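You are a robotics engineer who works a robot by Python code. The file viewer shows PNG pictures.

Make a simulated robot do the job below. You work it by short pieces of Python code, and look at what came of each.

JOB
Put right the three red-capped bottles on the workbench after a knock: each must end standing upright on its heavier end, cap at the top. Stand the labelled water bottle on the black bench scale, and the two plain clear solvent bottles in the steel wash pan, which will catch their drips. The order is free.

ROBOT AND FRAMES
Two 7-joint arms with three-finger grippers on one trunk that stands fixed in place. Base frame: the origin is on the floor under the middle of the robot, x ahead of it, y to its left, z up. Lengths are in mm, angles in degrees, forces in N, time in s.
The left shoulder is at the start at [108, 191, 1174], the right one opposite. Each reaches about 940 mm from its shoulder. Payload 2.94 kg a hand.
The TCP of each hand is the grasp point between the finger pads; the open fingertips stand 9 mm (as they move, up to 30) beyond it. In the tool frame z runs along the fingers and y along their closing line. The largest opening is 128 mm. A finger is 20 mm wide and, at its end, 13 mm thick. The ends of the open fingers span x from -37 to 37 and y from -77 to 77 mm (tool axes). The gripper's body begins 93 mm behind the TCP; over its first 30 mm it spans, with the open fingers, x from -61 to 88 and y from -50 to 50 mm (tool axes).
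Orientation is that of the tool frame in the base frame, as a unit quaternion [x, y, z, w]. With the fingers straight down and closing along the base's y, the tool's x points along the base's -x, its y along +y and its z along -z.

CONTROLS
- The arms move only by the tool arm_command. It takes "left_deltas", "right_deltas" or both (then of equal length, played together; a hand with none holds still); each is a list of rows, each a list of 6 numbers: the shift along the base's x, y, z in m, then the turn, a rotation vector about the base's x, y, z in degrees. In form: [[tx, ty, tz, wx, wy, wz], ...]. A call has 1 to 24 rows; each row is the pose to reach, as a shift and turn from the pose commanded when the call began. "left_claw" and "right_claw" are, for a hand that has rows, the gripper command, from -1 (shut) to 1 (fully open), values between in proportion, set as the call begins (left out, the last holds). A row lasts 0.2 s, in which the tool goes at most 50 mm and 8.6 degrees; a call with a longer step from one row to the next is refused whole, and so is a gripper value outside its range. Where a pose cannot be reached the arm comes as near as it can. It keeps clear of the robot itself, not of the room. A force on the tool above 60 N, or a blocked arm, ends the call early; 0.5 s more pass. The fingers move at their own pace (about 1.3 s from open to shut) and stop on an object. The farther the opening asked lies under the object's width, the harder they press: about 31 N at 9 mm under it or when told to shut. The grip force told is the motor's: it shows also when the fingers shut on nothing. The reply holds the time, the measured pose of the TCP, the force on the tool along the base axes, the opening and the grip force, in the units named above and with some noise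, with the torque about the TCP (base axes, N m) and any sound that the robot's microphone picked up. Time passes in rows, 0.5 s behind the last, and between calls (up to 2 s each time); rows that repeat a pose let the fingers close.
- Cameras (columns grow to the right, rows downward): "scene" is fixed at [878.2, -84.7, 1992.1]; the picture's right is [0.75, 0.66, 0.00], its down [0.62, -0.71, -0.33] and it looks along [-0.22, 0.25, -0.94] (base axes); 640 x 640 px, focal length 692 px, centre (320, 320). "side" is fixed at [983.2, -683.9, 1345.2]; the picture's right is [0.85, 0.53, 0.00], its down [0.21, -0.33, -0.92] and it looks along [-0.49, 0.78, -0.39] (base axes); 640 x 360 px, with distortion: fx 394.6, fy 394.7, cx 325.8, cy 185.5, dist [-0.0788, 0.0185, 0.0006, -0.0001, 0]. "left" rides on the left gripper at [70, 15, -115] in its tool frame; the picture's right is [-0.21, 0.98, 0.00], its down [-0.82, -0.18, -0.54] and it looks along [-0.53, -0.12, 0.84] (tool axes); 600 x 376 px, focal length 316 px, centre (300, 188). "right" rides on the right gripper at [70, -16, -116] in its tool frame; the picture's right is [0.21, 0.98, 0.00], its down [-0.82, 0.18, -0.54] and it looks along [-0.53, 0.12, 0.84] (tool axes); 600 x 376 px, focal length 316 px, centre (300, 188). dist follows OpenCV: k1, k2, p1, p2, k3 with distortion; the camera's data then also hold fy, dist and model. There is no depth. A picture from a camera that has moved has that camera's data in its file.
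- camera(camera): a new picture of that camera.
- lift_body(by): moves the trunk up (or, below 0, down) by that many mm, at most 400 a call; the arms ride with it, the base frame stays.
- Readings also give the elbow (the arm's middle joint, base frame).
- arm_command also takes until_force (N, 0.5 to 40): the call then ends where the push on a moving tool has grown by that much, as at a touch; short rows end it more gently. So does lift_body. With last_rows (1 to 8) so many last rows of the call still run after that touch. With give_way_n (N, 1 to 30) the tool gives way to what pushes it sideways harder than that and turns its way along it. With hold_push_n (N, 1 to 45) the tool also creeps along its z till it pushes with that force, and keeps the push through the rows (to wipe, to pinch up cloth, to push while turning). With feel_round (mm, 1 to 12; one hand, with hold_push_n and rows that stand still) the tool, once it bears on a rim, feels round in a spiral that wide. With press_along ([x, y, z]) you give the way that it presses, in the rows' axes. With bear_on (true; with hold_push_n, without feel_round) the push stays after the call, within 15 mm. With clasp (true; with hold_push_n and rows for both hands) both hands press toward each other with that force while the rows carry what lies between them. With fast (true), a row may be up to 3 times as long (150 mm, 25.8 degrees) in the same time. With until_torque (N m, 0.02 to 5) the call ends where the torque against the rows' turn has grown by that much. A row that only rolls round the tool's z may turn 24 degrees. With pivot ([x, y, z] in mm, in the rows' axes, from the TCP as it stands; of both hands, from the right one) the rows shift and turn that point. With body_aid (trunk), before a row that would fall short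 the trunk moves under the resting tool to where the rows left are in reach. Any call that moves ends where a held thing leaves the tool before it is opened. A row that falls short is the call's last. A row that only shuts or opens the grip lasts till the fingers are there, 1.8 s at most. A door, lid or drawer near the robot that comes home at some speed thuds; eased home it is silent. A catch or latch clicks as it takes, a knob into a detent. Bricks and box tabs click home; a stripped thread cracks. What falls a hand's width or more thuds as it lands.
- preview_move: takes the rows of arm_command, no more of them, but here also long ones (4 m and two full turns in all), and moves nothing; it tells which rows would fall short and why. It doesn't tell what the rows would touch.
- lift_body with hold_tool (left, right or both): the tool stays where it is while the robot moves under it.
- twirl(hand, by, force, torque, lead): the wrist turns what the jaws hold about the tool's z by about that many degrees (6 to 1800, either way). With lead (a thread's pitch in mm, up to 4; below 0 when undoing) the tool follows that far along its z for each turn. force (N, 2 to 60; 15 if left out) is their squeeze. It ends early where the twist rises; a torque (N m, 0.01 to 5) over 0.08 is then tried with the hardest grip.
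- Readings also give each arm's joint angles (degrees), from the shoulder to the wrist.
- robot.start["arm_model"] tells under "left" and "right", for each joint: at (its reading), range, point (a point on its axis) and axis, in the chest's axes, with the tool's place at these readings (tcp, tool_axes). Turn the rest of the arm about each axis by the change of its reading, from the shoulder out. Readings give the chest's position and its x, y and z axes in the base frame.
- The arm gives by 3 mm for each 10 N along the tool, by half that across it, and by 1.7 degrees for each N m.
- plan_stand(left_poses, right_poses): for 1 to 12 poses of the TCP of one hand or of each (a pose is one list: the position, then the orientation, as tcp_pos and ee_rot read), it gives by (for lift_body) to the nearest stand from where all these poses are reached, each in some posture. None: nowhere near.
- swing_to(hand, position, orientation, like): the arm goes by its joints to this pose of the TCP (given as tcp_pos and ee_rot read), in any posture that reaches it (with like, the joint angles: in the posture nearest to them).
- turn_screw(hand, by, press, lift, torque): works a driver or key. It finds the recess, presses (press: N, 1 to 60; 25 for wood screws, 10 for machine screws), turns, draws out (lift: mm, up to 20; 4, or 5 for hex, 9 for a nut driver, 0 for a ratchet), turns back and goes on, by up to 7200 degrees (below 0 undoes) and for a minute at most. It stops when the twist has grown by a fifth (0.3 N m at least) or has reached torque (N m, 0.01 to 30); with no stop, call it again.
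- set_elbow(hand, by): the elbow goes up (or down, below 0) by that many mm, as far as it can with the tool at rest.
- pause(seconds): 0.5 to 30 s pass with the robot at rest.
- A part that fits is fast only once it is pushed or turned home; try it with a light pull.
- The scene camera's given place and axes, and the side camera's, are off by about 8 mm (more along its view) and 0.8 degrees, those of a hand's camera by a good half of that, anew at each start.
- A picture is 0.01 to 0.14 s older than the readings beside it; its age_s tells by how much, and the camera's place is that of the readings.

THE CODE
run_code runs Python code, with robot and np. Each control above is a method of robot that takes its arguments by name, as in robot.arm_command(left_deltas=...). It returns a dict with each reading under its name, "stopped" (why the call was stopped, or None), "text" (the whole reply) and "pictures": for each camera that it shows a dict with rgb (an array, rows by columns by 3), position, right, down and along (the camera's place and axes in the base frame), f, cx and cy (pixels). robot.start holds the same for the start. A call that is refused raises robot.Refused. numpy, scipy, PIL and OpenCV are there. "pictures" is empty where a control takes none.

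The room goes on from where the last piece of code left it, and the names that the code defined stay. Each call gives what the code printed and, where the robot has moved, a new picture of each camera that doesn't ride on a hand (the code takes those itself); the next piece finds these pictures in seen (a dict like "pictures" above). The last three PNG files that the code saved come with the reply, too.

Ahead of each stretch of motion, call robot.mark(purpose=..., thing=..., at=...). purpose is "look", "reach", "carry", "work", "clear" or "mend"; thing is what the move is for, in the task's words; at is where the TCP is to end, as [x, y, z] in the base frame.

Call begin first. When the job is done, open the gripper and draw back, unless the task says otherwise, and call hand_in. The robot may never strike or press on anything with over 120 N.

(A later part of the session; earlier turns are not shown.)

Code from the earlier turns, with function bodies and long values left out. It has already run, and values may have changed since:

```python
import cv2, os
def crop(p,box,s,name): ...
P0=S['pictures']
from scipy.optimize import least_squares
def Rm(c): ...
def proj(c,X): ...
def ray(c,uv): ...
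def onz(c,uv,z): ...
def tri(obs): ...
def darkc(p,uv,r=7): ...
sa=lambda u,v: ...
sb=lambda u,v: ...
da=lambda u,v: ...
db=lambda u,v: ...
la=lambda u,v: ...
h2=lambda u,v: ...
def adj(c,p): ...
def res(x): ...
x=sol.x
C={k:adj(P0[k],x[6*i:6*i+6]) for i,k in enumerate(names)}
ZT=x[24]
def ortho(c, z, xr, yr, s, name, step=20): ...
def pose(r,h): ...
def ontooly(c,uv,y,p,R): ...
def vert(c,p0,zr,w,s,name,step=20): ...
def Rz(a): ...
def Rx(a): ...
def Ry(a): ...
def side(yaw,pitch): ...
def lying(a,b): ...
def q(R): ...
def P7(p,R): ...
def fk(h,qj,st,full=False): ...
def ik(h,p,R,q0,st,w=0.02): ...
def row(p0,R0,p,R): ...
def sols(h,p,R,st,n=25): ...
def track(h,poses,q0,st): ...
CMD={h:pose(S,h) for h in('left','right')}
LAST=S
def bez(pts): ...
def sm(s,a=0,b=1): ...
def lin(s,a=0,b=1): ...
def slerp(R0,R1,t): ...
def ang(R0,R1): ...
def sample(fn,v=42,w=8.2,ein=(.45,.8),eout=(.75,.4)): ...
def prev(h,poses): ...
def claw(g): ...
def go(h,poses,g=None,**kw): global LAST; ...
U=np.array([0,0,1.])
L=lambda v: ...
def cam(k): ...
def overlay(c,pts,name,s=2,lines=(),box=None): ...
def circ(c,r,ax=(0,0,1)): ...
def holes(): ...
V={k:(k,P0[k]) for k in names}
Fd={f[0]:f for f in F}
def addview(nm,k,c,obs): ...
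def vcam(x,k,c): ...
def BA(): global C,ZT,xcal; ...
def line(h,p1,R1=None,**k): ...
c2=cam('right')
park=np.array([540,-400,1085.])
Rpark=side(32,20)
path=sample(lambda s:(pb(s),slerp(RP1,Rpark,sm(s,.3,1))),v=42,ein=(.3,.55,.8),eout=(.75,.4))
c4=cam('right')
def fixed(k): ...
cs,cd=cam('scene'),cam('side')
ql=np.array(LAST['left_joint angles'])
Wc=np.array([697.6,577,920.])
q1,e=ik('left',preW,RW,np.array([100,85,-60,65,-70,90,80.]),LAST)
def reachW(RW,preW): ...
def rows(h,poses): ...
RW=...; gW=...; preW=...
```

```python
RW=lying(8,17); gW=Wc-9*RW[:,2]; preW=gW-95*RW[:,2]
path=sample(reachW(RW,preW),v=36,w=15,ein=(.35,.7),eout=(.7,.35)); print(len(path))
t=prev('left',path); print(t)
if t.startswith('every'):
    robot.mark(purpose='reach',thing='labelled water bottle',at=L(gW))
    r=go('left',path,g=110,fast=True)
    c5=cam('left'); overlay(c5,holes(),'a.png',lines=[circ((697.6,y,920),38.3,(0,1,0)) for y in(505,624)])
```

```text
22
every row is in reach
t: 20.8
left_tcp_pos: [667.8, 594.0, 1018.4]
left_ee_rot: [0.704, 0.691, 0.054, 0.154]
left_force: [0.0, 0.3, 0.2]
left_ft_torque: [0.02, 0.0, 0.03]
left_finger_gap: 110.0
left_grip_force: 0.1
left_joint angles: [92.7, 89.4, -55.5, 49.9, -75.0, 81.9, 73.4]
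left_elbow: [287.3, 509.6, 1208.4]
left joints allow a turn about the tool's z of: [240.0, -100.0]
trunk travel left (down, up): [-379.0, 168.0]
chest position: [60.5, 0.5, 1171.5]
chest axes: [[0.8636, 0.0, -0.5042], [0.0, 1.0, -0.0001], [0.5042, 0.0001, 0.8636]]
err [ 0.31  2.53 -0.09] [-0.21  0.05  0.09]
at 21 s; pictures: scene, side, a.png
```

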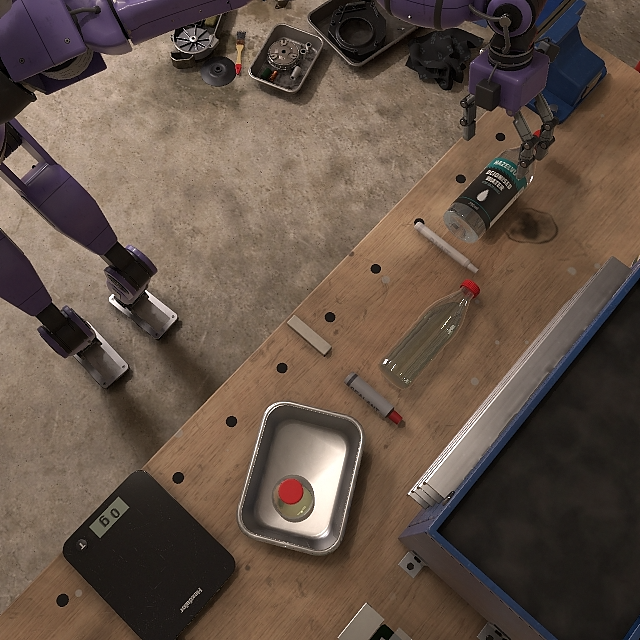

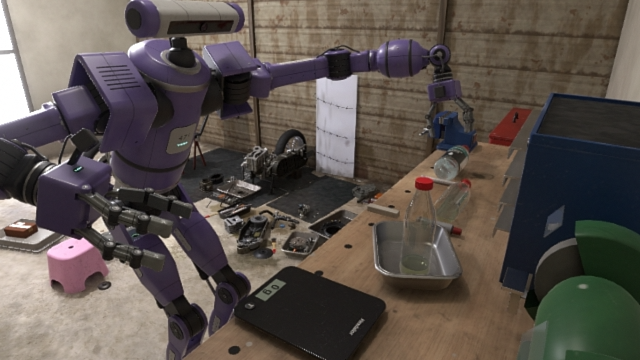

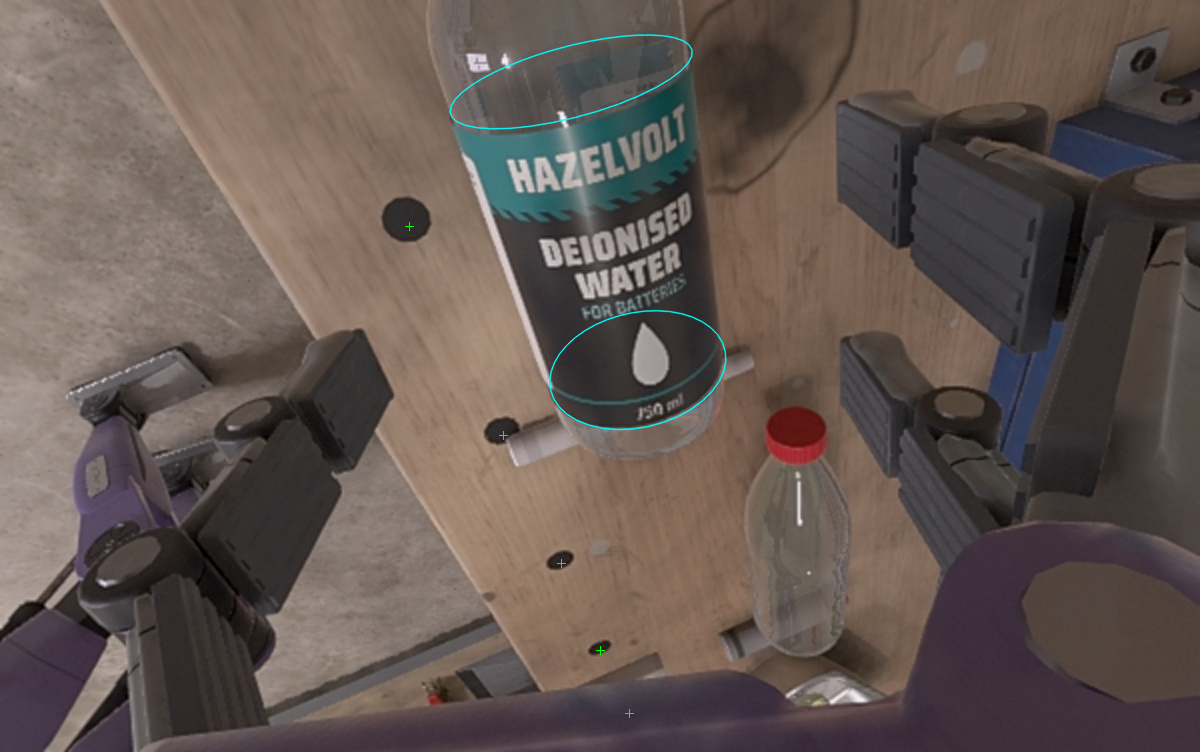

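```python
addview('l1','left',c5,{'h8':darkc(c5,(203,109.5),16),'h6':darkc(c5,(280,280),9),'s3':h2(600,548),'s5':h2(488,596),'capB':h2(796,435)})
addview('r2','right',c2,{'h8':h2(447.5,11.5),'h6':h2(528,295.5)})
addview('r4','right',c4,{'bolt':h2(935,181)})
X=BA(); print(X['capB'])
def fitcyl(obs,x0):
    # axis through (x,y0,z) with slopes sx, sz along y; radius r
    def f(v):
        a=np.array([v[2],1,v[3]]); a/=np.linalg.norm(a); p=np.array([v[0],x0[5],v[1]]); r=[]
        for c,uv in obs:
            n=np.cross(ray(c,uv),a); n/=np.linalg.norm(n); r.append(abs((p-c['position'])@n)-v[4])
        return np.r_[r,(v[1]-v[4]-ZT)*.7,v[3]*30]
    s=least_squares(f,x0[:5]); return s.x,s.fun
obs=[(C['l1'],h2(*uv)) for uv in[(452,124),(549,390),(692,50),(723,345)]]
obs+=[(C['scene'],proj(cs,(xx,y,920))) for xx,y in[(736.5,610),(736.5,520),(658,610),(658,520)]]
v,e=fitcyl(obs,[697,920,0,0,38,570]); print(v,np.degrees(v[2:4]),e)
overlay(C['l1'],holes(),'a.png',s=5,lines=[circ((v[0]+v[2]*(y-570),y,v[1]+v[3]*(y-570)),rr,(0,1,0)) for y,rr in((481,33),(506,v[4]),(625,v[4]))],box=(180,0,400,250))
```

```text
cost 805.090499549307 dof 115 max 22.466771747839243
[[ 10.06 -10.82  35.36  -0.04  -0.21   1.02]
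 [ 20.78 -30.26  15.39   0.5   -0.09   0.6 ]
 [ -9.57  -1.39  16.75  -0.14   0.08   0.52]
 [-14.25  -4.62   6.66  -0.21  -1.73   0.14]]
[ 884.03  901.55  635.74 -399.86   -1.37  123.78] [1.02 1.22 1.18 1.39 0.22 0.28]
[779.92 412.21 915.96]
[694.35 923.82  -0.01   0.01  39.94] [-0.59  0.39] [ 0.13 -0.01  0.08 -0.17  0.02  0.1  -0.01 -0.07 -0.1   0.21]
at 21 s; pictures: a.png
```

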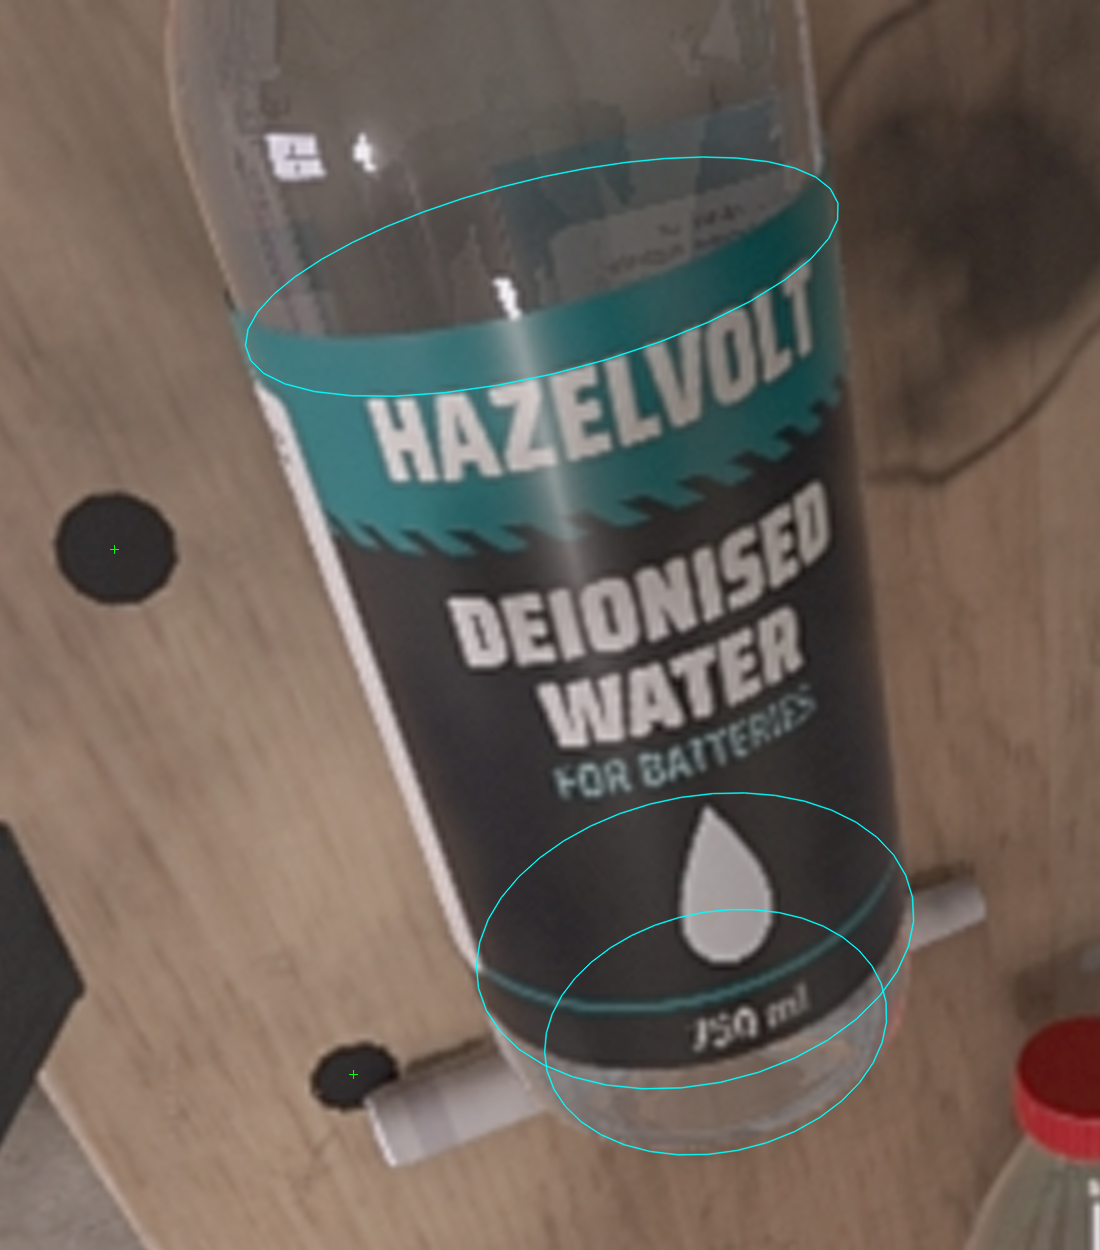

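```python
del Fd['bolt'][2]['r4']; del V['r4']
X=BA(); print(X['capB'])
obs=[(C['l1'],h2(*uv)) for uv in[(452,124),(549,390),(692,50),(723,345)]]
obs+=[(C['scene'],proj(cs,(xx,y,920))) for xx,y in[(736.5,610),(736.5,520),(658,610),(658,520)]]
v,e=fitcyl(obs,[697,920,0,0,38,570]); print(v,np.degrees(v[2:4]),e)
overlay(C['l1'],holes(),'a.png',s=5,lines=[circ((v[0]+v[2]*(y-570),y,v[1]+v[3]*(y-570)),rr,(0,1,0)) for y,rr in((482,33),(507,v[4]),(626,v[4]))],box=(180,0,400,250))
```

```text
cost 18.030805618910684 dof 113 max 1.9782772991705728
[[-1.35  2.13 -0.89 -0.24 -0.34  0.43]
 [ 4.64 -4.44  2.23  0.28 -0.1   0.1 ]
 [ 1.3   0.65  1.31 -0.07 -0.01  0.01]
 [ 1.31  1.32 -2.46  0.5   0.04  0.16]]
[ 880.    898.29  630.4  -379.33    0.12  120.06] [1.02 1.22 1.19 1.63 0.22 0.32]
[779.79 407.26 912.1 ]
[698.1  918.57  -0.     0.01  38.65] [-0.02  0.3 ] [ 0.05 -0.19  0.05 -0.19  0.07  0.08  0.07  0.1  -0.05  0.15]
at 21 s; pictures: a.png
```

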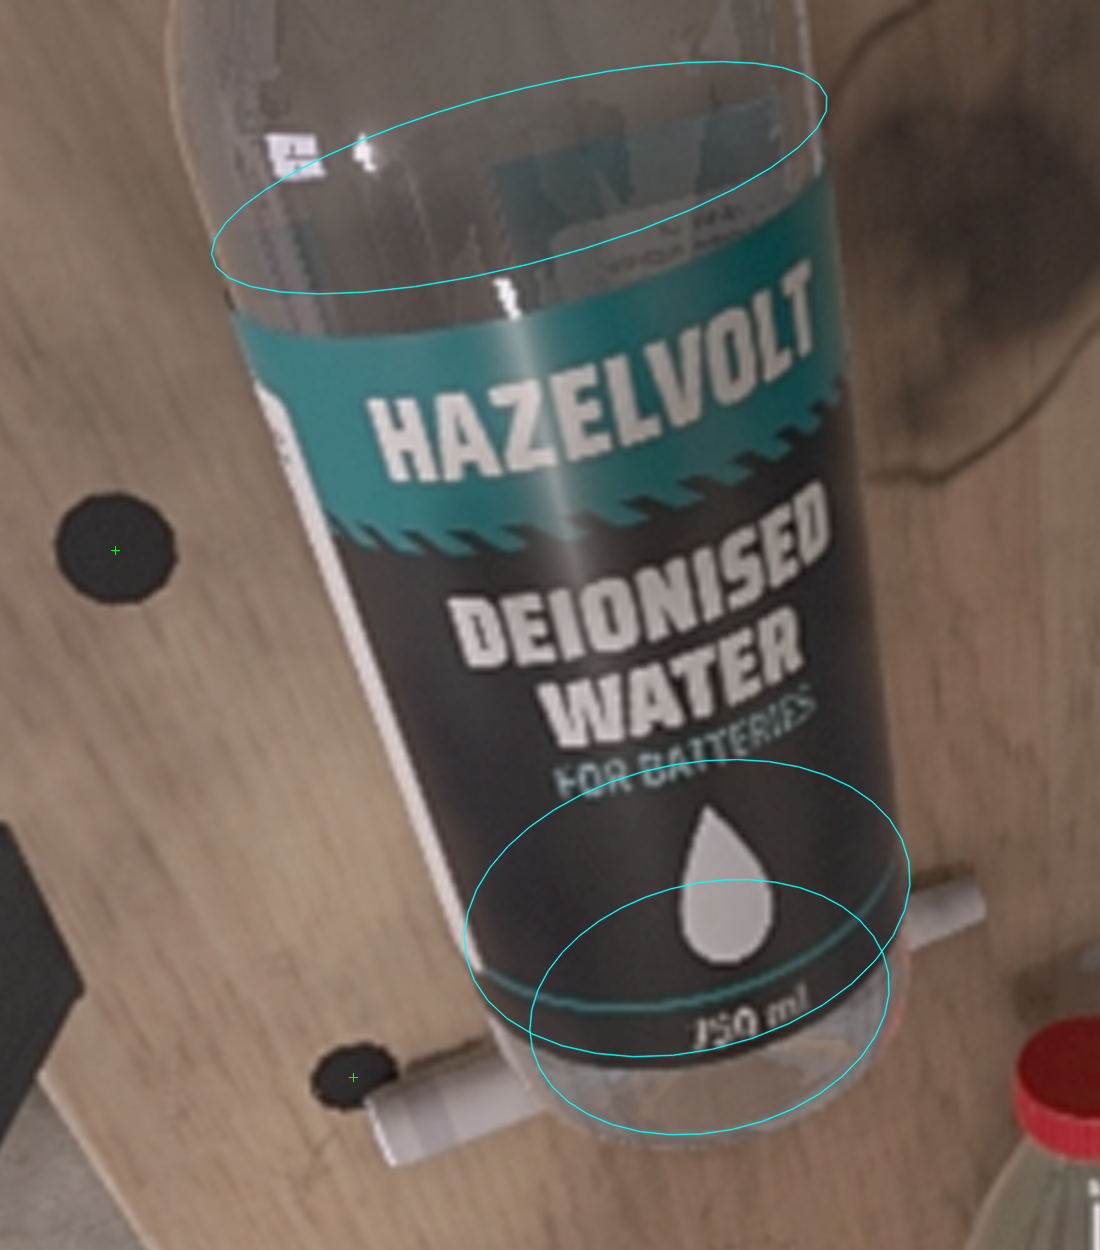

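```python
Wc=np.array([698.0,577,918.7]); gW=Wc-9*RW[:,2]
path=line('left',gW,v=26,eout=(.7,.4,.2)); t=prev('left',path); print(t)
r=go('left',path,g=102)
if not r['stopped'] and np.linalg.norm(r['left_force'])<4:
    r=go('left',[(gW,RW)],g=62)
c6=cam('left'); overlay(c6,holes(),'a.png',lines=[circ((698.1,y,918.6),38.6,(0,1,0)) for y in(503,622)])
```

```text
every row is in reach
t: 22.7
left_tcp_pos: [695.1, 580.5, 928.9]
left_ee_rot: [0.705, 0.691, 0.054, 0.154]
left_force: [0.0, -0.1, 1.5]
left_ft_torque: [-0.03, 0.0, -0.01]
left_finger_gap: 102.0
left_grip_force: 0.1
left_joint angles: [86.9, 82.3, -56.3, 45.8, -74.9, 73.6, 71.8]
left_elbow: [310.5, 493.8, 1164.3]
left joints allow a turn about the tool's z of: [240.0, -100.0]
trunk travel left (down, up): [-379.0, 168.0]
chest position: [60.2, 0.4, 1171.5]
chest axes: [[0.8637, 0.0, -0.5039], [0.0, 1.0, 0.0], [0.5039, 0.0, 0.8637]]
err [-0.29  2.25  1.68] [-0.2   0.06  0.02]
t: 23.6
left_tcp_pos: [695.3, 578.2, 927.6]
left_ee_rot: [0.705, 0.691, 0.054, 0.154]
left_force: [-1.9, 0.0, 0.0]
left_mean force: [-0.29, -0.37, -0.28]
left_ft_torque: [0.0, 0.05, -0.01]
left_finger_gap: 72.6
left_grip_force: 31.4
left_joint angles: [86.9, 82.3, -56.2, 45.9, -74.9, 73.6, 71.7]
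left_elbow: [311.6, 497.8, 1165.6]
left joints allow a turn about the tool's z of: [240.0, -100.0]
trunk travel left (down, up): [-379.0, 168.0]
chest position: [60.2, 0.4, 1171.5]
chest axes: [[0.8637, 0.0, -0.504], [0.0, 1.0, 0.0], [0.504, 0.0, 0.8637]]
err [-0.09 -0.05  0.38] [-0.2   0.06  0.02]
at 24 s; pictures: scene, side, a.png
```

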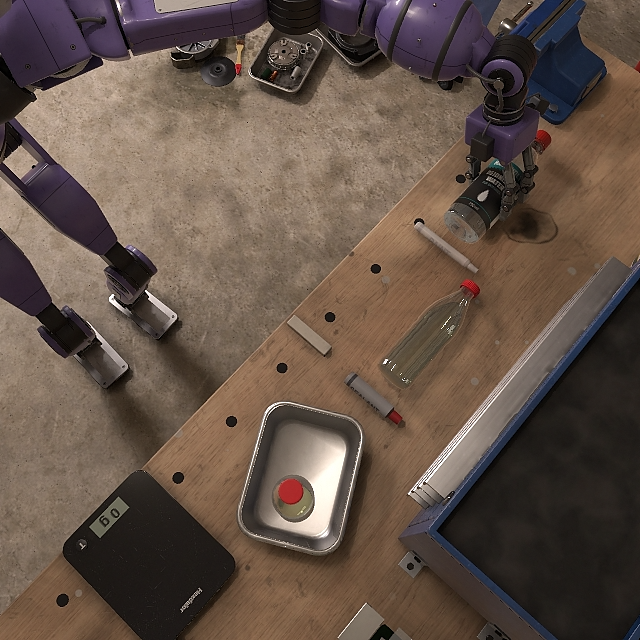

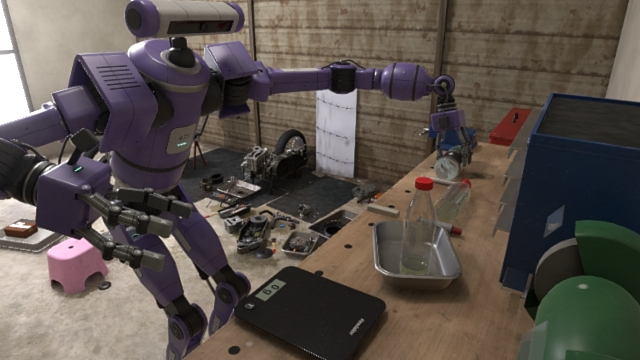

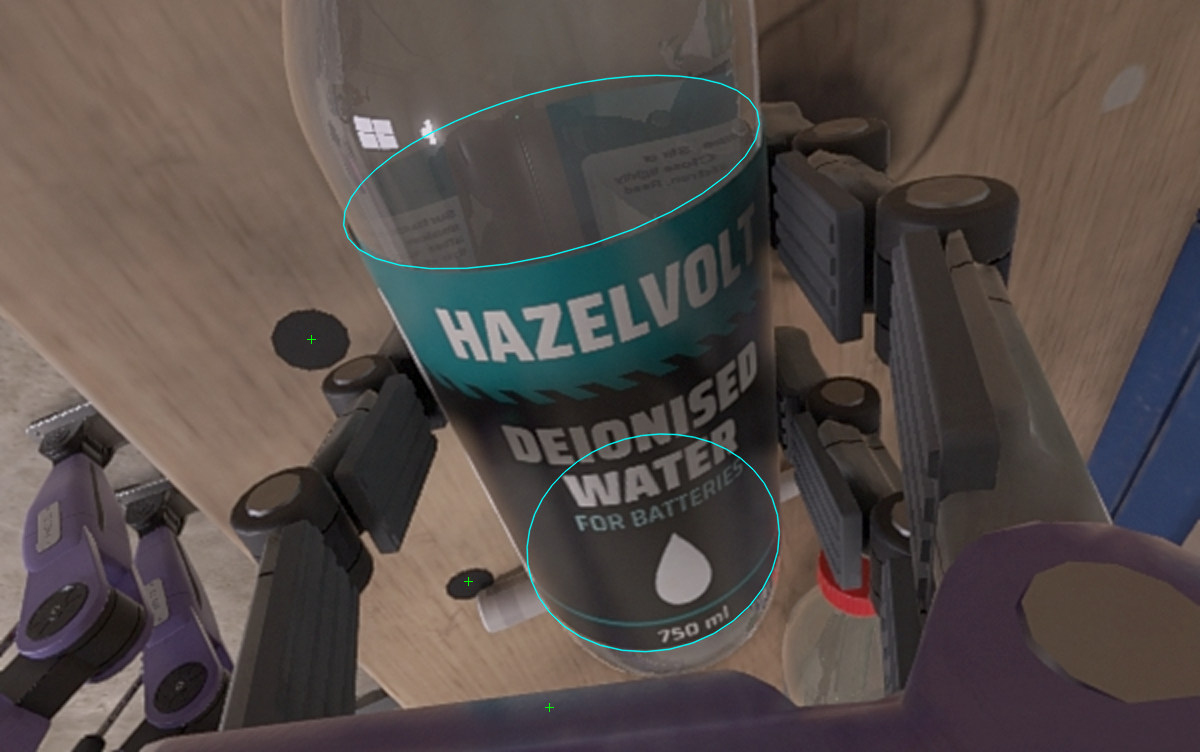

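```python
def sbox(P,c,hs,yaw=0):
    d=np.abs((P-np.array(c))@Rz(yaw))-np.array(hs); return np.linalg.norm(np.maximum(d,0),axis=-1)+np.minimum(d.max(-1),0)
def scap(P,a,b,r):
    a=np.array(a,float);b=np.array(b,float); t=np.clip((P-a)@(b-a)/((b-a)@(b-a)),0,1); return np.linalg.norm(P-a-t[:,None]*(b-a),axis=-1)-r
OB={'bench':lambda P:sbox(P,(977,200,840),(400,1200,40)),
 'scale':lambda P:sbox(P,(685,-250,889),(110,85,9.5)),
 'pan':lambda P:sbox(P,(776.5,-10,902),(82,108,22),28.2),
 'A':lambda P:scap(P,(796,-45,900),(796,-45,1055),30),
 'B':lambda P:scap(P,(779,225,912),(779,385,912),32),
 'chest':lambda P:sbox(P,(1110,340,1025),(200,320,146)),
 'marker':lambda P:scap(P,(635,449,888),(760,449,888),9),
 'seal':lambda P:scap(P,(730,160,891),(830,160,891),12),
 'block':lambda P:sbox(P,(628,169,887),(43,10,8)),
 'vise':lambda P:sbox(P,(600,860,950),(110,80,70)),
 'rhand':lambda P:scap(P,park,park-200*Rpark[:,2],90)}
def grid(xr,yr,zr,n=5): return np.stack(np.meshgrid(np.linspace(*xr,n),np.linspace(*yr,n),np.linspace(*zr,n)),-1).reshape(-1,3)
def handpts(g):
    tip=9+np.sqrt(63**2-(47-(128-g)/2)**2)-42
    return np.r_[grid((-10,10),(-g/2-13,-g/2),(-60,tip)),grid((-37,37),(g/2,g/2+13),(-60,tip)),grid((-69,88),(-50,50),(-155,-93))]
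def clear(h,poses,g,held=None,q0=None,skip=()):
    q0=LAST[h+'_joint angles'] if q0 is None else q0
    for (p,R),(qq,e) in zip(poses,track(h,poses,q0,LAST)):
        Hp=handpts(g)@R.T+p; j=fk(h,qq,LAST,True)[2]; fa=np.linspace(j[3],j[5],8)
        d={k:min(f(Hp).min(),f(fa).min()-62) for k,f in OB.items() if k not in skip}; k=min(d,key=d.get); s=f'hand {k} {d[k]:.0f}'
        if held is not None:
            d={k:f(held@R.T+p).min() for k,f in OB.items() if k not in skip}; k=min(d,key=d.get); s+=f' | held {k} {d[k]:.0f}'
        print(np.round(p),np.round(qq),round(e),s)
def heldpts(x,z,prof,p,R): return (np.concatenate([circ((x,y,z),r,(0,1,0)) for y,r in prof])-p)@R
HW=heldpts(698.1,918.6,[(480,37),(520,38.6),(570,38.6),(640,38.6),(690,18),(727,17)],gW,RW)
RS=side(-62,8); SC=np.array([700,-249,898.5+97.5]); gS=SC-9*RS[:,2]
up1=gW+np.array([-6,-2,45.])
pb=bez([up1,up1+(-25,-25,110),(620,380,1090),(610,0,1085),gS+(-30,45,105),gS+18*U])
pathW=sample(lambda s:(pb(s),slerp(RW,RS,sm(s,-.05,.95)*lin(s,0,.1))),v=49.5,w=8.55,ein=(.5,.85),eout=(.8,.4)); print(len(pathW),ang(RW,RS))
clear('left',pathW,75,HW)
print(prev('left',[(up1,RW)]+pathW[1::2]+[(gS,RS)]))
```

```text
24 148.60028519008094
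[684. 568. 994.] [ 90.  88. -55.  54. -76.  77.  76.] 0 hand bench 72 | held marker 54
[ 676.  551. 1015.] [ 88.  94. -54.  65. -74.  73.  76.] 0 hand bench 91 | held marker 69
[ 668.  524. 1034.] [ 85.  99. -53.  76. -72.  66.  76.] 0 hand bench 107 | held marker 85
[ 661.  493. 1048.] [ 83. 104. -53.  86. -71.  59.  76.] 0 hand marker 110 | held marker 97
[ 655.  459. 1057.] [ 82. 108. -53.  94. -72.  52.  75.] 0 hand marker 110 | held marker 109
[ 650.  425. 1064.] [ 82. 110. -53. 102. -74.  45.  75.] 0 hand marker 115 | held bench 115
[ 646.  390. 1069.] [ 81. 112. -53. 108. -78.  39.  76.] 0 hand marker 126 | held bench 115
[ 643.  354. 1073.] [ 81. 112. -53. 114. -84.  33.  78.] 0 hand bench 138 | held bench 114
[ 640.  317. 1077.] [ 81. 112. -53. 119. -93.  29.  82.] 0 hand bench 142 | held bench 113
[ 638.  280. 1079.] [  81.  110.  -52.  123. -104.   27.   88.] 0 hand B 143 | held block 105
[ 636.  242. 1081.] [  80.  107.  -51.  126. -115.   26.   93.] 0 hand B 143 | held block 95
[ 636.  204. 1083.] [  79.  103.  -49.  128. -126.   26.   97.] 0 hand B 142 | held block 91
[ 636.  165. 1084.] [  79.   98.  -48.  129. -135.   28.   98.] 0 hand block 141 | held block 91
[ 636.  126. 1084.] [  79.   93.  -48.  130. -141.   29.   96.] 0 hand pan 142 | held pan 74
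[ 637.   87. 1084.] [  80.   87.  -49.  130. -146.   30.   93.] 0 hand pan 126 | held pan 61
[ 640.   47. 1084.] [  82.   81.  -51.  128. -150.   30.   88.] 0 hand pan 121 | held pan 58
[ 642.    7. 1082.] [  85.   75.  -53.  126. -153.   30.   84.] 0 hand A 95 | held pan 60
[ 646.  -34. 1080.] [  88.   69.  -56.  123. -156.   28.   79.] 0 hand A 70 | held pan 63
[ 652.  -75. 1077.] [  91.   64.  -59.  119. -158.   26.   75.] 0 hand A 61 | held pan 66
[ 658. -116. 1073.] [  94.   59.  -63.  114. -160.   22.   71.] 0 hand A 74 | held pan 68
[ 667. -159. 1065.] [  97.   53.  -66.  107. -162.   18.   67.] 0 hand A 90 | held scale 66
[ 678. -201. 1051.] [  99.   47.  -69.   99. -164.   14.   64.] 0 hand pan 85 | held scale 53
[ 690. -231. 1030.] [  99.   41.  -70.   93. -164.   12.   61.] 0 hand pan 70 | held scale 33
[ 696. -241. 1015.] [  98.   38.  -69.   89. -164.   11.   59.] 0 hand pan 60 | held scale 18
every row is in reach
at 24 s; pictures: scene, side
```

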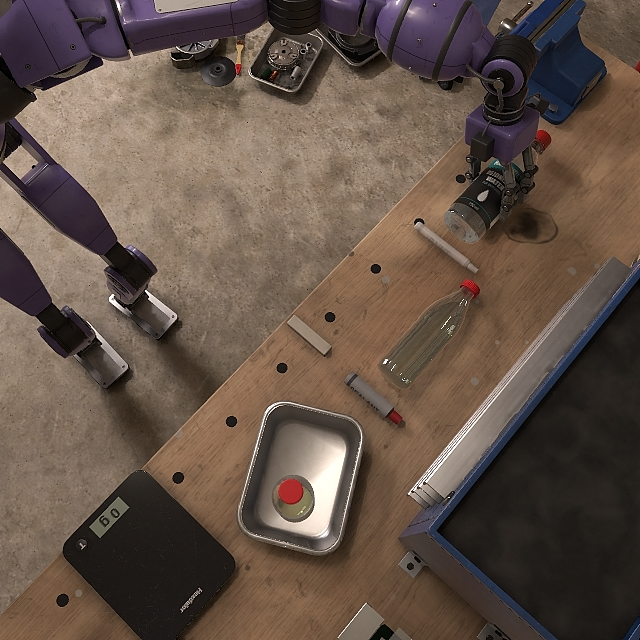

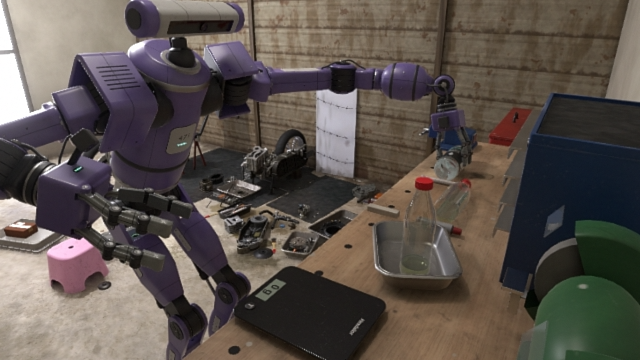

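```python
RS=side(-75,8); SC=np.array([695,-249,898.5+97.5]); gS=SC-9*RS[:,2]
up1=gW+np.array([-8,-3,50.])
pb=bez([up1,up1+(-25,-25,100),(620,380,1085),(590,0,1080),gS+(-35,45,95),gS+20*U])
def ramp(s,e=.12):
    s=np.clip(s,0,1); k=1/(1-e)
    return k*s*s/(2*e) if s<e else 1-k*(1-s)**2/(2*e) if s>1-e else k*(s-e/2)
fW=lambda s:(pb(s),slerp(RW,RS,ramp(s/.95,.3)))
pathW=sample(fW,v=49.5,w=8.55,ein=(.5,.85),eout=(.8,.4)); print(len(pathW),ang(RW,RS))
clear('left',pathW,75,HW)
print(prev('left',[(up1,RW)]+pathW[1::2]+[(gS,RS)]))
```

```text
24 157.5216469005121
[681. 566. 999.] [ 90.  89. -55.  55. -75.  78.  77.] 0 hand bench 77 | held marker 59
[ 671.  539. 1025.] [ 89.  95. -54.  67. -74.  74.  80.] 0 hand bench 101 | held marker 81
[ 661.  505. 1041.] [ 86. 100. -53.  79. -72.  67.  80.] 0 hand marker 111 | held marker 94
[ 654.  472. 1051.] [ 84. 105. -53.  88. -70.  60.  80.] 0 hand marker 109 | held marker 106
[ 649.  439. 1058.] [ 83. 108. -53.  96. -70.  52.  78.] 0 hand marker 111 | held marker 115
[ 644.  407. 1063.] [ 82. 111. -54. 103. -71.  44.  75.] 0 hand marker 116 | held bench 119
[ 640.  374. 1067.] [ 82. 112. -54. 109. -73.  37.  74.] 0 hand marker 128 | held bench 118
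[ 636.  339. 1071.] [ 81. 113. -54. 114. -77.  31.  73.] 0 hand bench 135 | held bench 116
[ 633.  303. 1073.] [ 81. 112. -54. 119. -84.  26.  75.] 0 hand bench 137 | held bench 114
[ 631.  266. 1075.] [ 81. 110. -54. 122. -93.  22.  78.] 0 hand bench 140 | held block 100
[ 629.  228. 1077.] [  80.  108.  -53.  125. -105.   19.   84.] 0 hand B 142 | held block 93
[ 628.  190. 1078.] [  79.  104.  -51.  127. -117.   18.   89.] 0 hand block 133 | held block 90
[ 627.  152. 1078.] [  77.   99.  -49.  128. -127.   19.   91.] 0 hand block 133 | held pan 90
[ 628.  114. 1079.] [  77.   93.  -48.  128. -133.   19.   88.] 0 hand pan 129 | held pan 74
[ 629.   76. 1078.] [  79.   87.  -49.  127. -137.   19.   84.] 0 hand pan 115 | held pan 64
[ 630.   39. 1078.] [  82.   82.  -52.  125. -140.   17.   79.] 0 hand pan 114 | held pan 63
[ 633.    3. 1077.] [  86.   78.  -57.  122. -141.   14.   73.] 0 hand A 93 | held pan 66
[ 637.  -34. 1075.] [  91.   73.  -62.  119. -143.   11.   68.] 0 hand A 75 | held pan 68
[ 642.  -72. 1072.] [  96.   69.  -68.  114. -145.    6.   64.] 0 hand A 71 | held pan 70
[ 648. -112. 1068.] [ 101.   63.  -74.  108. -147.    1.   61.] 0 hand A 82 | held scale 71
[ 658. -154. 1061.] [ 106.   57.  -79.  101. -149.   -3.   60.] 0 hand pan 84 | held scale 62
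[ 671. -197. 1049.] [ 109.   50.  -83.   92. -152.   -8.   59.] 0 hand pan 75 | held scale 52
[ 685. -229. 1031.] [ 110.   43.  -85.   84. -153.  -11.   58.] 0 hand pan 60 | held scale 34
[ 693. -240. 1017.] [ 109.   41.  -85.   81. -153.  -12.   58.] 0 hand pan 47 | held scale 20
every row is in reach
at 24 s; pictures: scene, side
```

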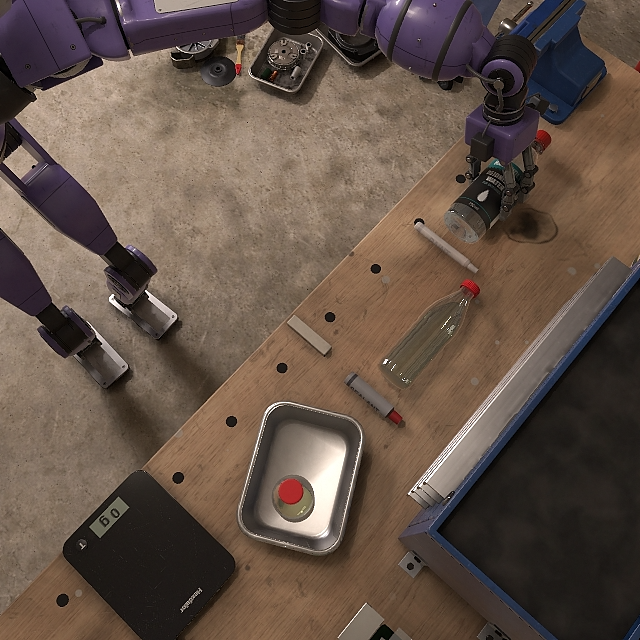

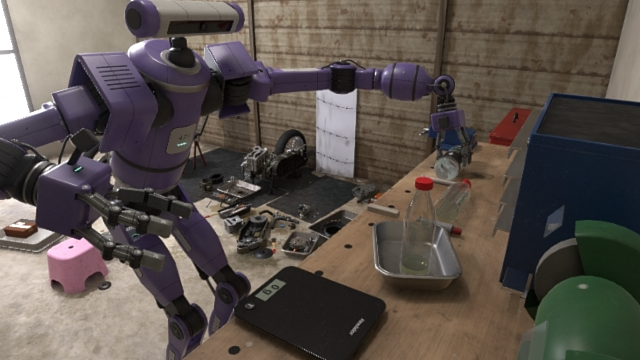

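```python
RS=side(-72,8); gS=SC-9*RS[:,2]
pb=bez([up1,up1+(-25,-25,100),(620,380,1085),(590,0,1080),gS+(-35,45,95),gS+22*U])
pathW=sample(fW,v=49.3,w=8.5,ein=(.5,.85),eout=(.8,.4)); print(len(pathW))
robot.mark(purpose='carry',thing='labelled water bottle to the black bench scale',at=L(gS))
r=go('left',[(gW+(up1-gW)*s,RW) for s in(.12,.45,1)])
c7=cam('left'); overlay(c7,[],'a.png')
def shift(c,d,box=(200,120,380,320)):
    g=[cv2.cvtColor(np.asarray(k['rgb']).astype(np.uint8),cv2.COLOR_RGB2GRAY) for k in(c,d)]
    m=np.zeros_like(g[0]); cv2.fillPoly(m,[np.array([(205,145),(372,95),(380,290),(300,310)])],255)
    p=cv2.goodFeaturesToTrack(g[0],60,.05,5,mask=m); p2,st,_=cv2.calcOpticalFlowPyrLK(g[0],g[1],p,None)
    return np.median(np.linalg.norm((p2-p)[st==1],axis=-1))
sh=shift(c6,c7); t=prev('left',pathW); print('label shift px',sh,t)
if sh<4 and t.startswith('every') and not r['stopped'] and r['left_finger_gap']>70 and len(pathW)<=24:
    r=go('left',pathW)
    c8=cam('left'); overlay(c8,[],'b.png'); print(shift(c6,c8))
```

```text
24
t: 25.2
left_tcp_pos: [686.8, 575.4, 977.2]
left_ee_rot: [0.705, 0.691, 0.054, 0.154]
left_force: [0.2, -0.3, -5.9]
left_ft_torque: [0.0, 0.0, 0.0]
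left_finger_gap: 72.6
left_grip_force: 30.9
left_joint angles: [90.0, 86.0, -55.5, 50.0, -75.7, 77.7, 74.7]
left_elbow: [301.5, 501.9, 1186.9]
left joints allow a turn about the tool's z of: [240.0, -90.0]
trunk travel left (down, up): [-379.0, 168.0]
chest position: [60.9, 0.9, 1171.4]
chest axes: [[0.8634, -0.0002, -0.5045], [0.0, 1.0, -0.0005], [0.5045, 0.0004, 0.8634]]
err [-0.59  0.15 -0.02] [-0.2   0.06  0.02]
label shift px 0.14419208 every row is in reach
t: 32.2
left_tcp_pos: [693.4, -239.0, 1017.3]
left_ee_rot: [0.613, -0.443, 0.529, 0.384]
left_force: [-0.2, 0.0, -7.0]
left_ft_torque: [0.05, 0.03, -0.03]
left_finger_gap: 72.6
left_grip_force: 30.4
left_joint angles: [88.2, 32.9, -50.4, 83.3, -84.4, 21.0, -33.5]
left_elbow: [428.9, 261.6, 1017.1]
left joints allow a turn about the tool's z of: [130.0, -70.0]
trunk travel left (down, up): [-379.0, 168.0]
chest position: [61.7, 0.6, 1170.7]
chest axes: [[0.8627, 0.0, -0.5057], [0.0, 1.0, 0.0001], [0.5057, -0.0001, 0.8627]]
err [ 1.15  1.52 -1.95] [0.27 0.22 0.19]
16.047926
at 32 s; pictures: scene, side, a.png, b.png
```

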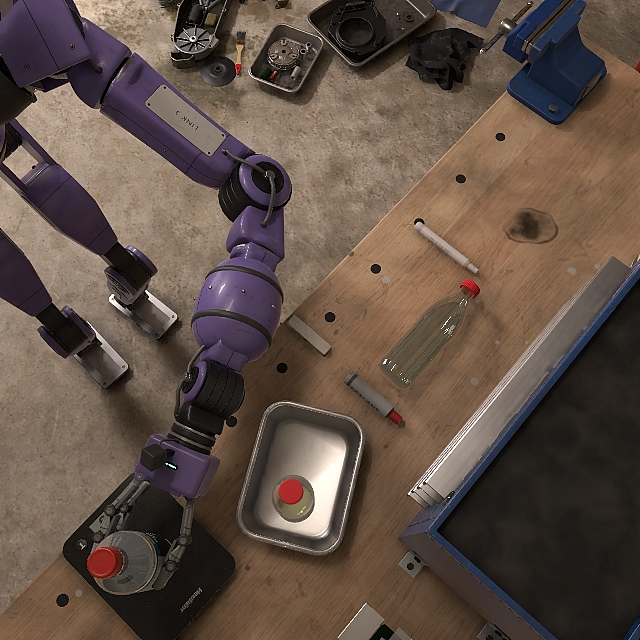

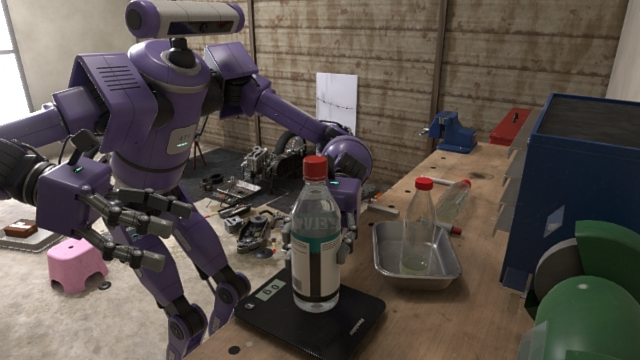

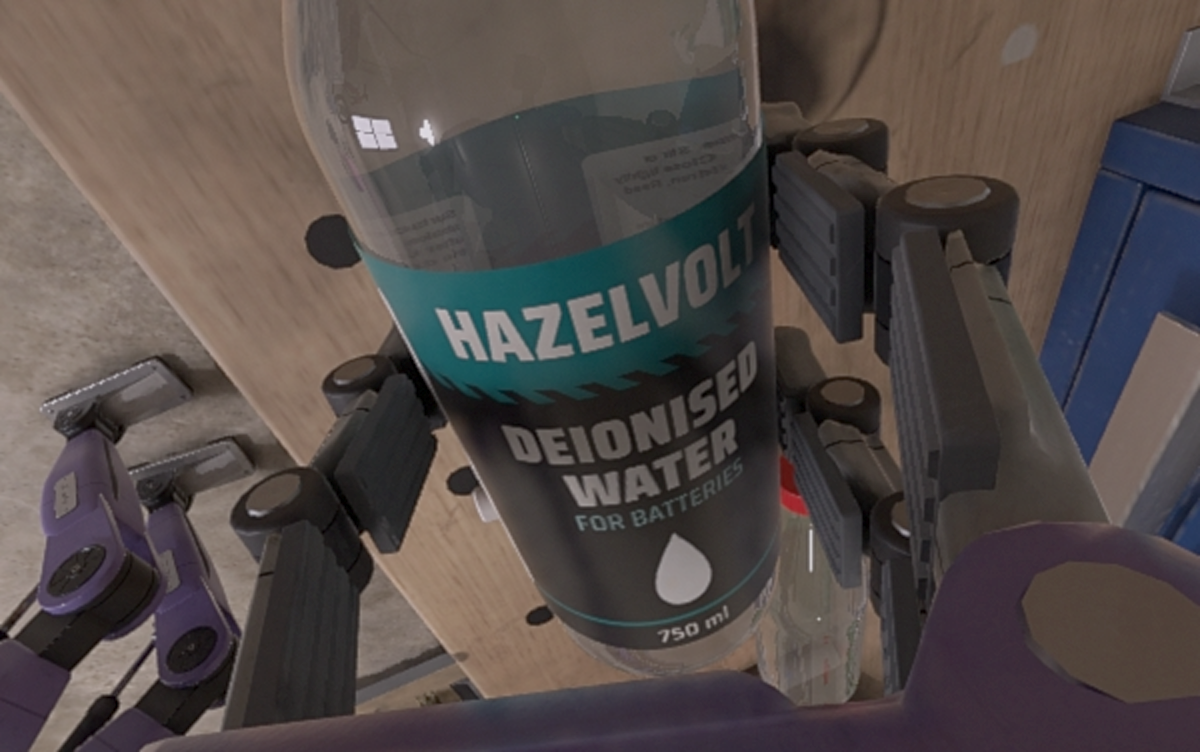

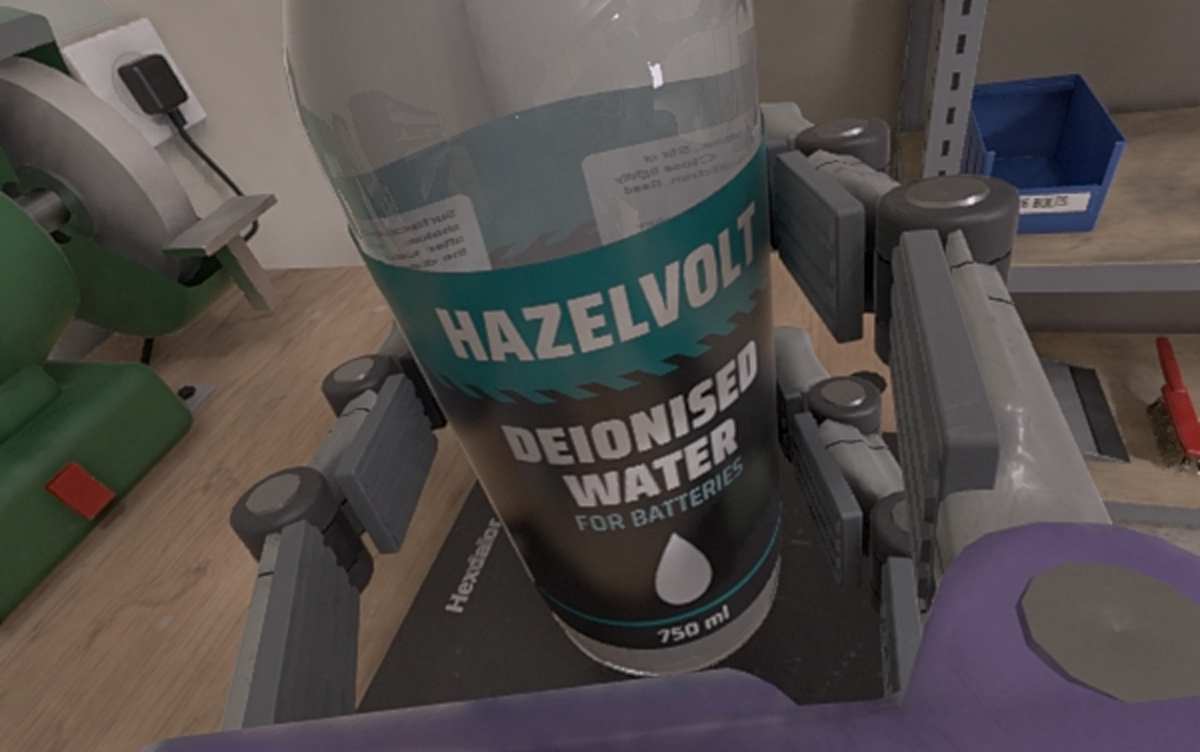

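```python
cs,cd=cam('scene'),cam('side')
vert(cd,(696,-248),(880,1200),80,3.5,'a.png')
print(tri([(cs,(103,563)),(cd,(316,160))]))
```

```text
(array([ 697.12, -247.62, 1163.03]), [array([-0.4, -0.1]), array([0.3, 0.1])])
at 32 s; pictures: a.png
```

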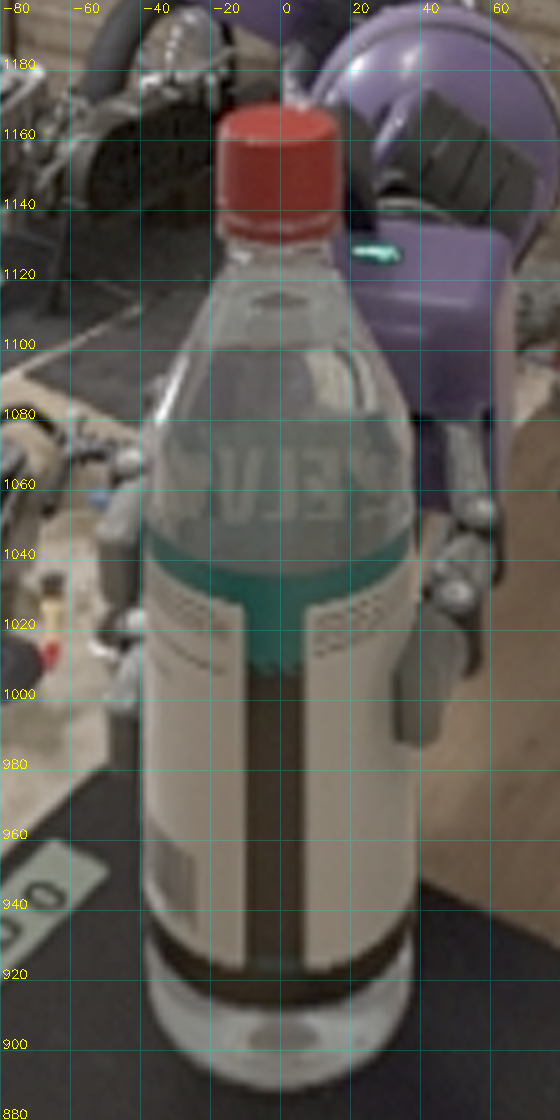

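```python
p0=CMD['left'][0].copy()
r=go('left',[(p0-d*U,RS) for d in(4,9,13,15.5,17.3,18.6,19.8,21,22.2,23.4,24.6,25.8,27,28.2)],until_force=6)
```

```text
t: 35.2
left_tcp_pos: [692.6, -239.3, 996.9]
left_ee_rot: [0.613, -0.443, 0.53, 0.384]
left_force: [-0.2, -0.5, -2.2]
left_ft_torque: [0.0, 0.0, 0.04]
left_finger_gap: 72.6
left_grip_force: 31.0
left_joint angles: [86.0, 31.4, -49.4, 81.8, -82.6, 21.3, -38.3]
left_elbow: [424.8, 257.6, 999.2]
left joints allow a turn about the tool's z of: [130.0, -80.0]
trunk travel left (down, up): [-379.0, 168.0]
chest position: [61.2, 0.7, 1170.7]
chest axes: [[0.8629, 0.0, -0.5053], [0.0, 1.0, 0.0001], [0.5053, -0.0001, 0.8629]]
stopped in row 13 (left hand): the force on the tool changed by as much as was asked; the commanded pose now lies on the row's line, as far along as the tool got
err [0.35 1.22 5.85] [0.22 0.15 0.23]
at 35 s; pictures: scene, side
```

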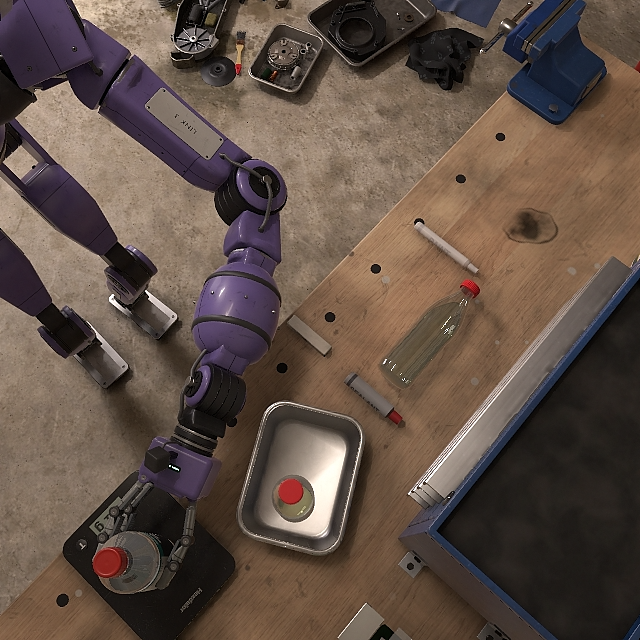

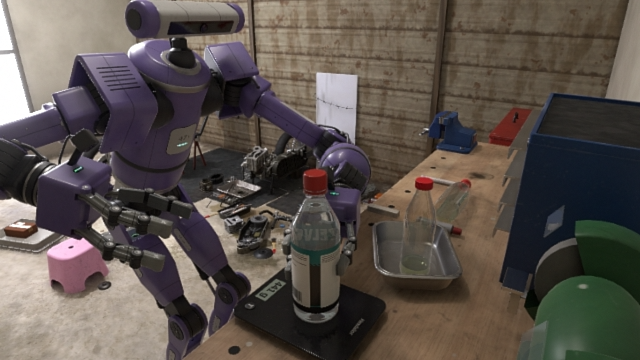

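```python
CMD['left']=(np.array([gS[0],gS[1],996.8]),RS); p0=CMD['left'][0]
back=p0-85*RS[:,2]+12*U
robot.mark(purpose='clear',thing='labelled water bottle on the black bench scale',at=L(back))
r=go('left',[(p0,RS)],g=106)
obs=[(C['l1'],h2(*uv)) for uv in[(747,530),(755,615),(850,530),(846,615)]]
obs+=[(C['scene'],proj(adj(P0['scene'],x[:6]),(xx,y,911))) for xx,y in[(811,320),(810.5,212),(745.7,320),(746,212)]]
v,e=fitcyl(obs,[779,912,0,0,32,290]); print(v,np.degrees(v[2:4]),e)
Bc=np.array([v[0],291,v[1]])
for a,b in((15,10),(15,13),(12,13)):
    RB=lying(a,b); gB=Bc-10*RB[:,2]; preB=gB-85*RB[:,2]
    pb=bez([back,back-80*RS[:,2]+25*U,(680,130,1090),preB-80*RB[:,2],preB])
    pathB=sample(lambda s:(pb(s),slerp(RS,RB,ramp(s,.15))),v=46,w=8.4)
    print(a,b,len(pathB),ik('left',gB,RB,np.array([98,62,-57,57,-91,80,106.]),LAST)[0],'tip',(handpts(62)@RB.T+gB)[:,2].min()-880,prev('left',[(back,RS)]+pathB+[(gB,RB)]))
clear('left',[(back,RS)]+pathB,100)
```

```text
t: 36.0
left_tcp_pos: [692.2, -239.6, 997.7]
left_ee_rot: [0.612, -0.444, 0.53, 0.385]
left_force: [0.3, -0.2, 0.7]
left_mean force: [0.0, 0.22, -1.0]
left_ft_torque: [0.0, 0.0, 0.01]
left_finger_gap: 106.3
left_grip_force: 0.0
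left_joint angles: [86.0, 31.4, -49.6, 81.9, -82.8, 21.1, -38.0]
left_elbow: [424.8, 257.6, 999.2]
left joints allow a turn about the tool's z of: [130.0, -80.0]
trunk travel left (down, up): [-379.0, 168.0]
chest position: [59.6, 0.1, 1170.8]
chest axes: [[0.863, 0.0, -0.5052], [0.0, 1.0, -0.0001], [0.5052, 0.0001, 0.863]]
err [-0.05  0.92  0.9 ] [0.17 0.09 0.05]
[779.46 912.03  -0.    -0.01  32.15] [-0.03 -0.5 ] [-0.65  0.4  -0.66  0.37  0.32 -0.02  0.4  -0.11 -0.08 -0.26]
15 10 22 [ 97.67  61.79 -55.43  54.02 -86.36  79.61 101.04] tip 4.3102907642554555 every row is in reach
15 13 22 [ 95.41  63.82 -53.93  58.84 -87.47  76.5  102.67] tip 2.2657378532570647 every row is in reach
12 13 22 [ 96.36  63.85 -55.49  60.39 -90.    76.71 105.31] tip 2.5423521562616997 every row is in reach
[ 666. -160. 1021.] [ 81.  43. -47.  95. -82.  22. -34.] 0 hand pan 45
[ 662. -143. 1028.] [ 81.  47. -47.  98. -83.  21. -30.] 0 hand pan 51
[ 660. -118. 1036.] [ 80.  51. -46. 103. -93.  20. -13.] 0 hand pan 56
[ 660.  -94. 1042.] [  75.   51.  -40.  107. -107.   24.    6.] 0 hand A 50
[ 660.  -71. 1048.] [  71.   51.  -34.  111. -117.   30.   20.] 0 hand A 43
[ 662.  -46. 1053.] [  69.   51.  -29.  114. -122.   36.   31.] 0 hand A 46
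[ 665.  -20. 1057.] [  67.   51.  -25.  116. -125.   41.   40.] 0 hand A 61
[ 669.    6. 1061.] [  66.   52.  -21.  118. -127.   47.   48.] 0 hand A 81
[ 673.   34. 1064.] [  65.   54.  -18.  119. -127.   52.   55.] 0 hand pan 88
[ 678.   61. 1066.] [  65.   55.  -16.  119. -126.   56.   61.] 0 hand pan 88
[ 683.   89. 1068.] [  65.   57.  -14.  118. -124.   61.   67.] 0 hand pan 96
[ 689.  116. 1069.] [  66.   58.  -12.  116. -122.   65.   72.] 0 hand pan 109
[ 695.  143. 1069.] [  67.   60.  -11.  114. -120.   70.   77.] 0 hand B 101
[ 702.  170. 1069.] [  68.   61.  -10.  111. -118.   74.   81.] 0 hand B 95
[ 709.  195. 1067.] [  70.   62.  -10.  107. -116.   78.   85.] 0 hand B 93
[ 716.  219. 1064.] [  72.   63.  -10.  103. -114.   82.   88.] 0 hand B 93
[ 722.  240. 1060.] [  75.   63.  -11.   98. -113.   86.   91.] 0 hand B 92
[ 729.  260. 1056.] [  77.   63.  -12.   93. -112.   90.   94.] 0 hand B 90
[ 736.  277. 1049.] [  80.   62.  -13.   87. -112.   94.   97.] 0 hand B 87
[ 742.  291. 1042.] [  83.   61.  -15.   80. -112.   97.  100.] 0 hand B 83
[ 748.  303. 1032.] [  86.   59.  -16.   73. -112.  100.  102.] 0 hand B 77
[ 754.  311. 1018.] [  89.   58.  -18.   66. -112.  101.  104.] 0 hand B 65
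[ 759.  311. 1003.] [  89.   57.  -18.   64. -113.  100.  104.] 0 hand B 50
at 36 s; pictures: scene, side
```

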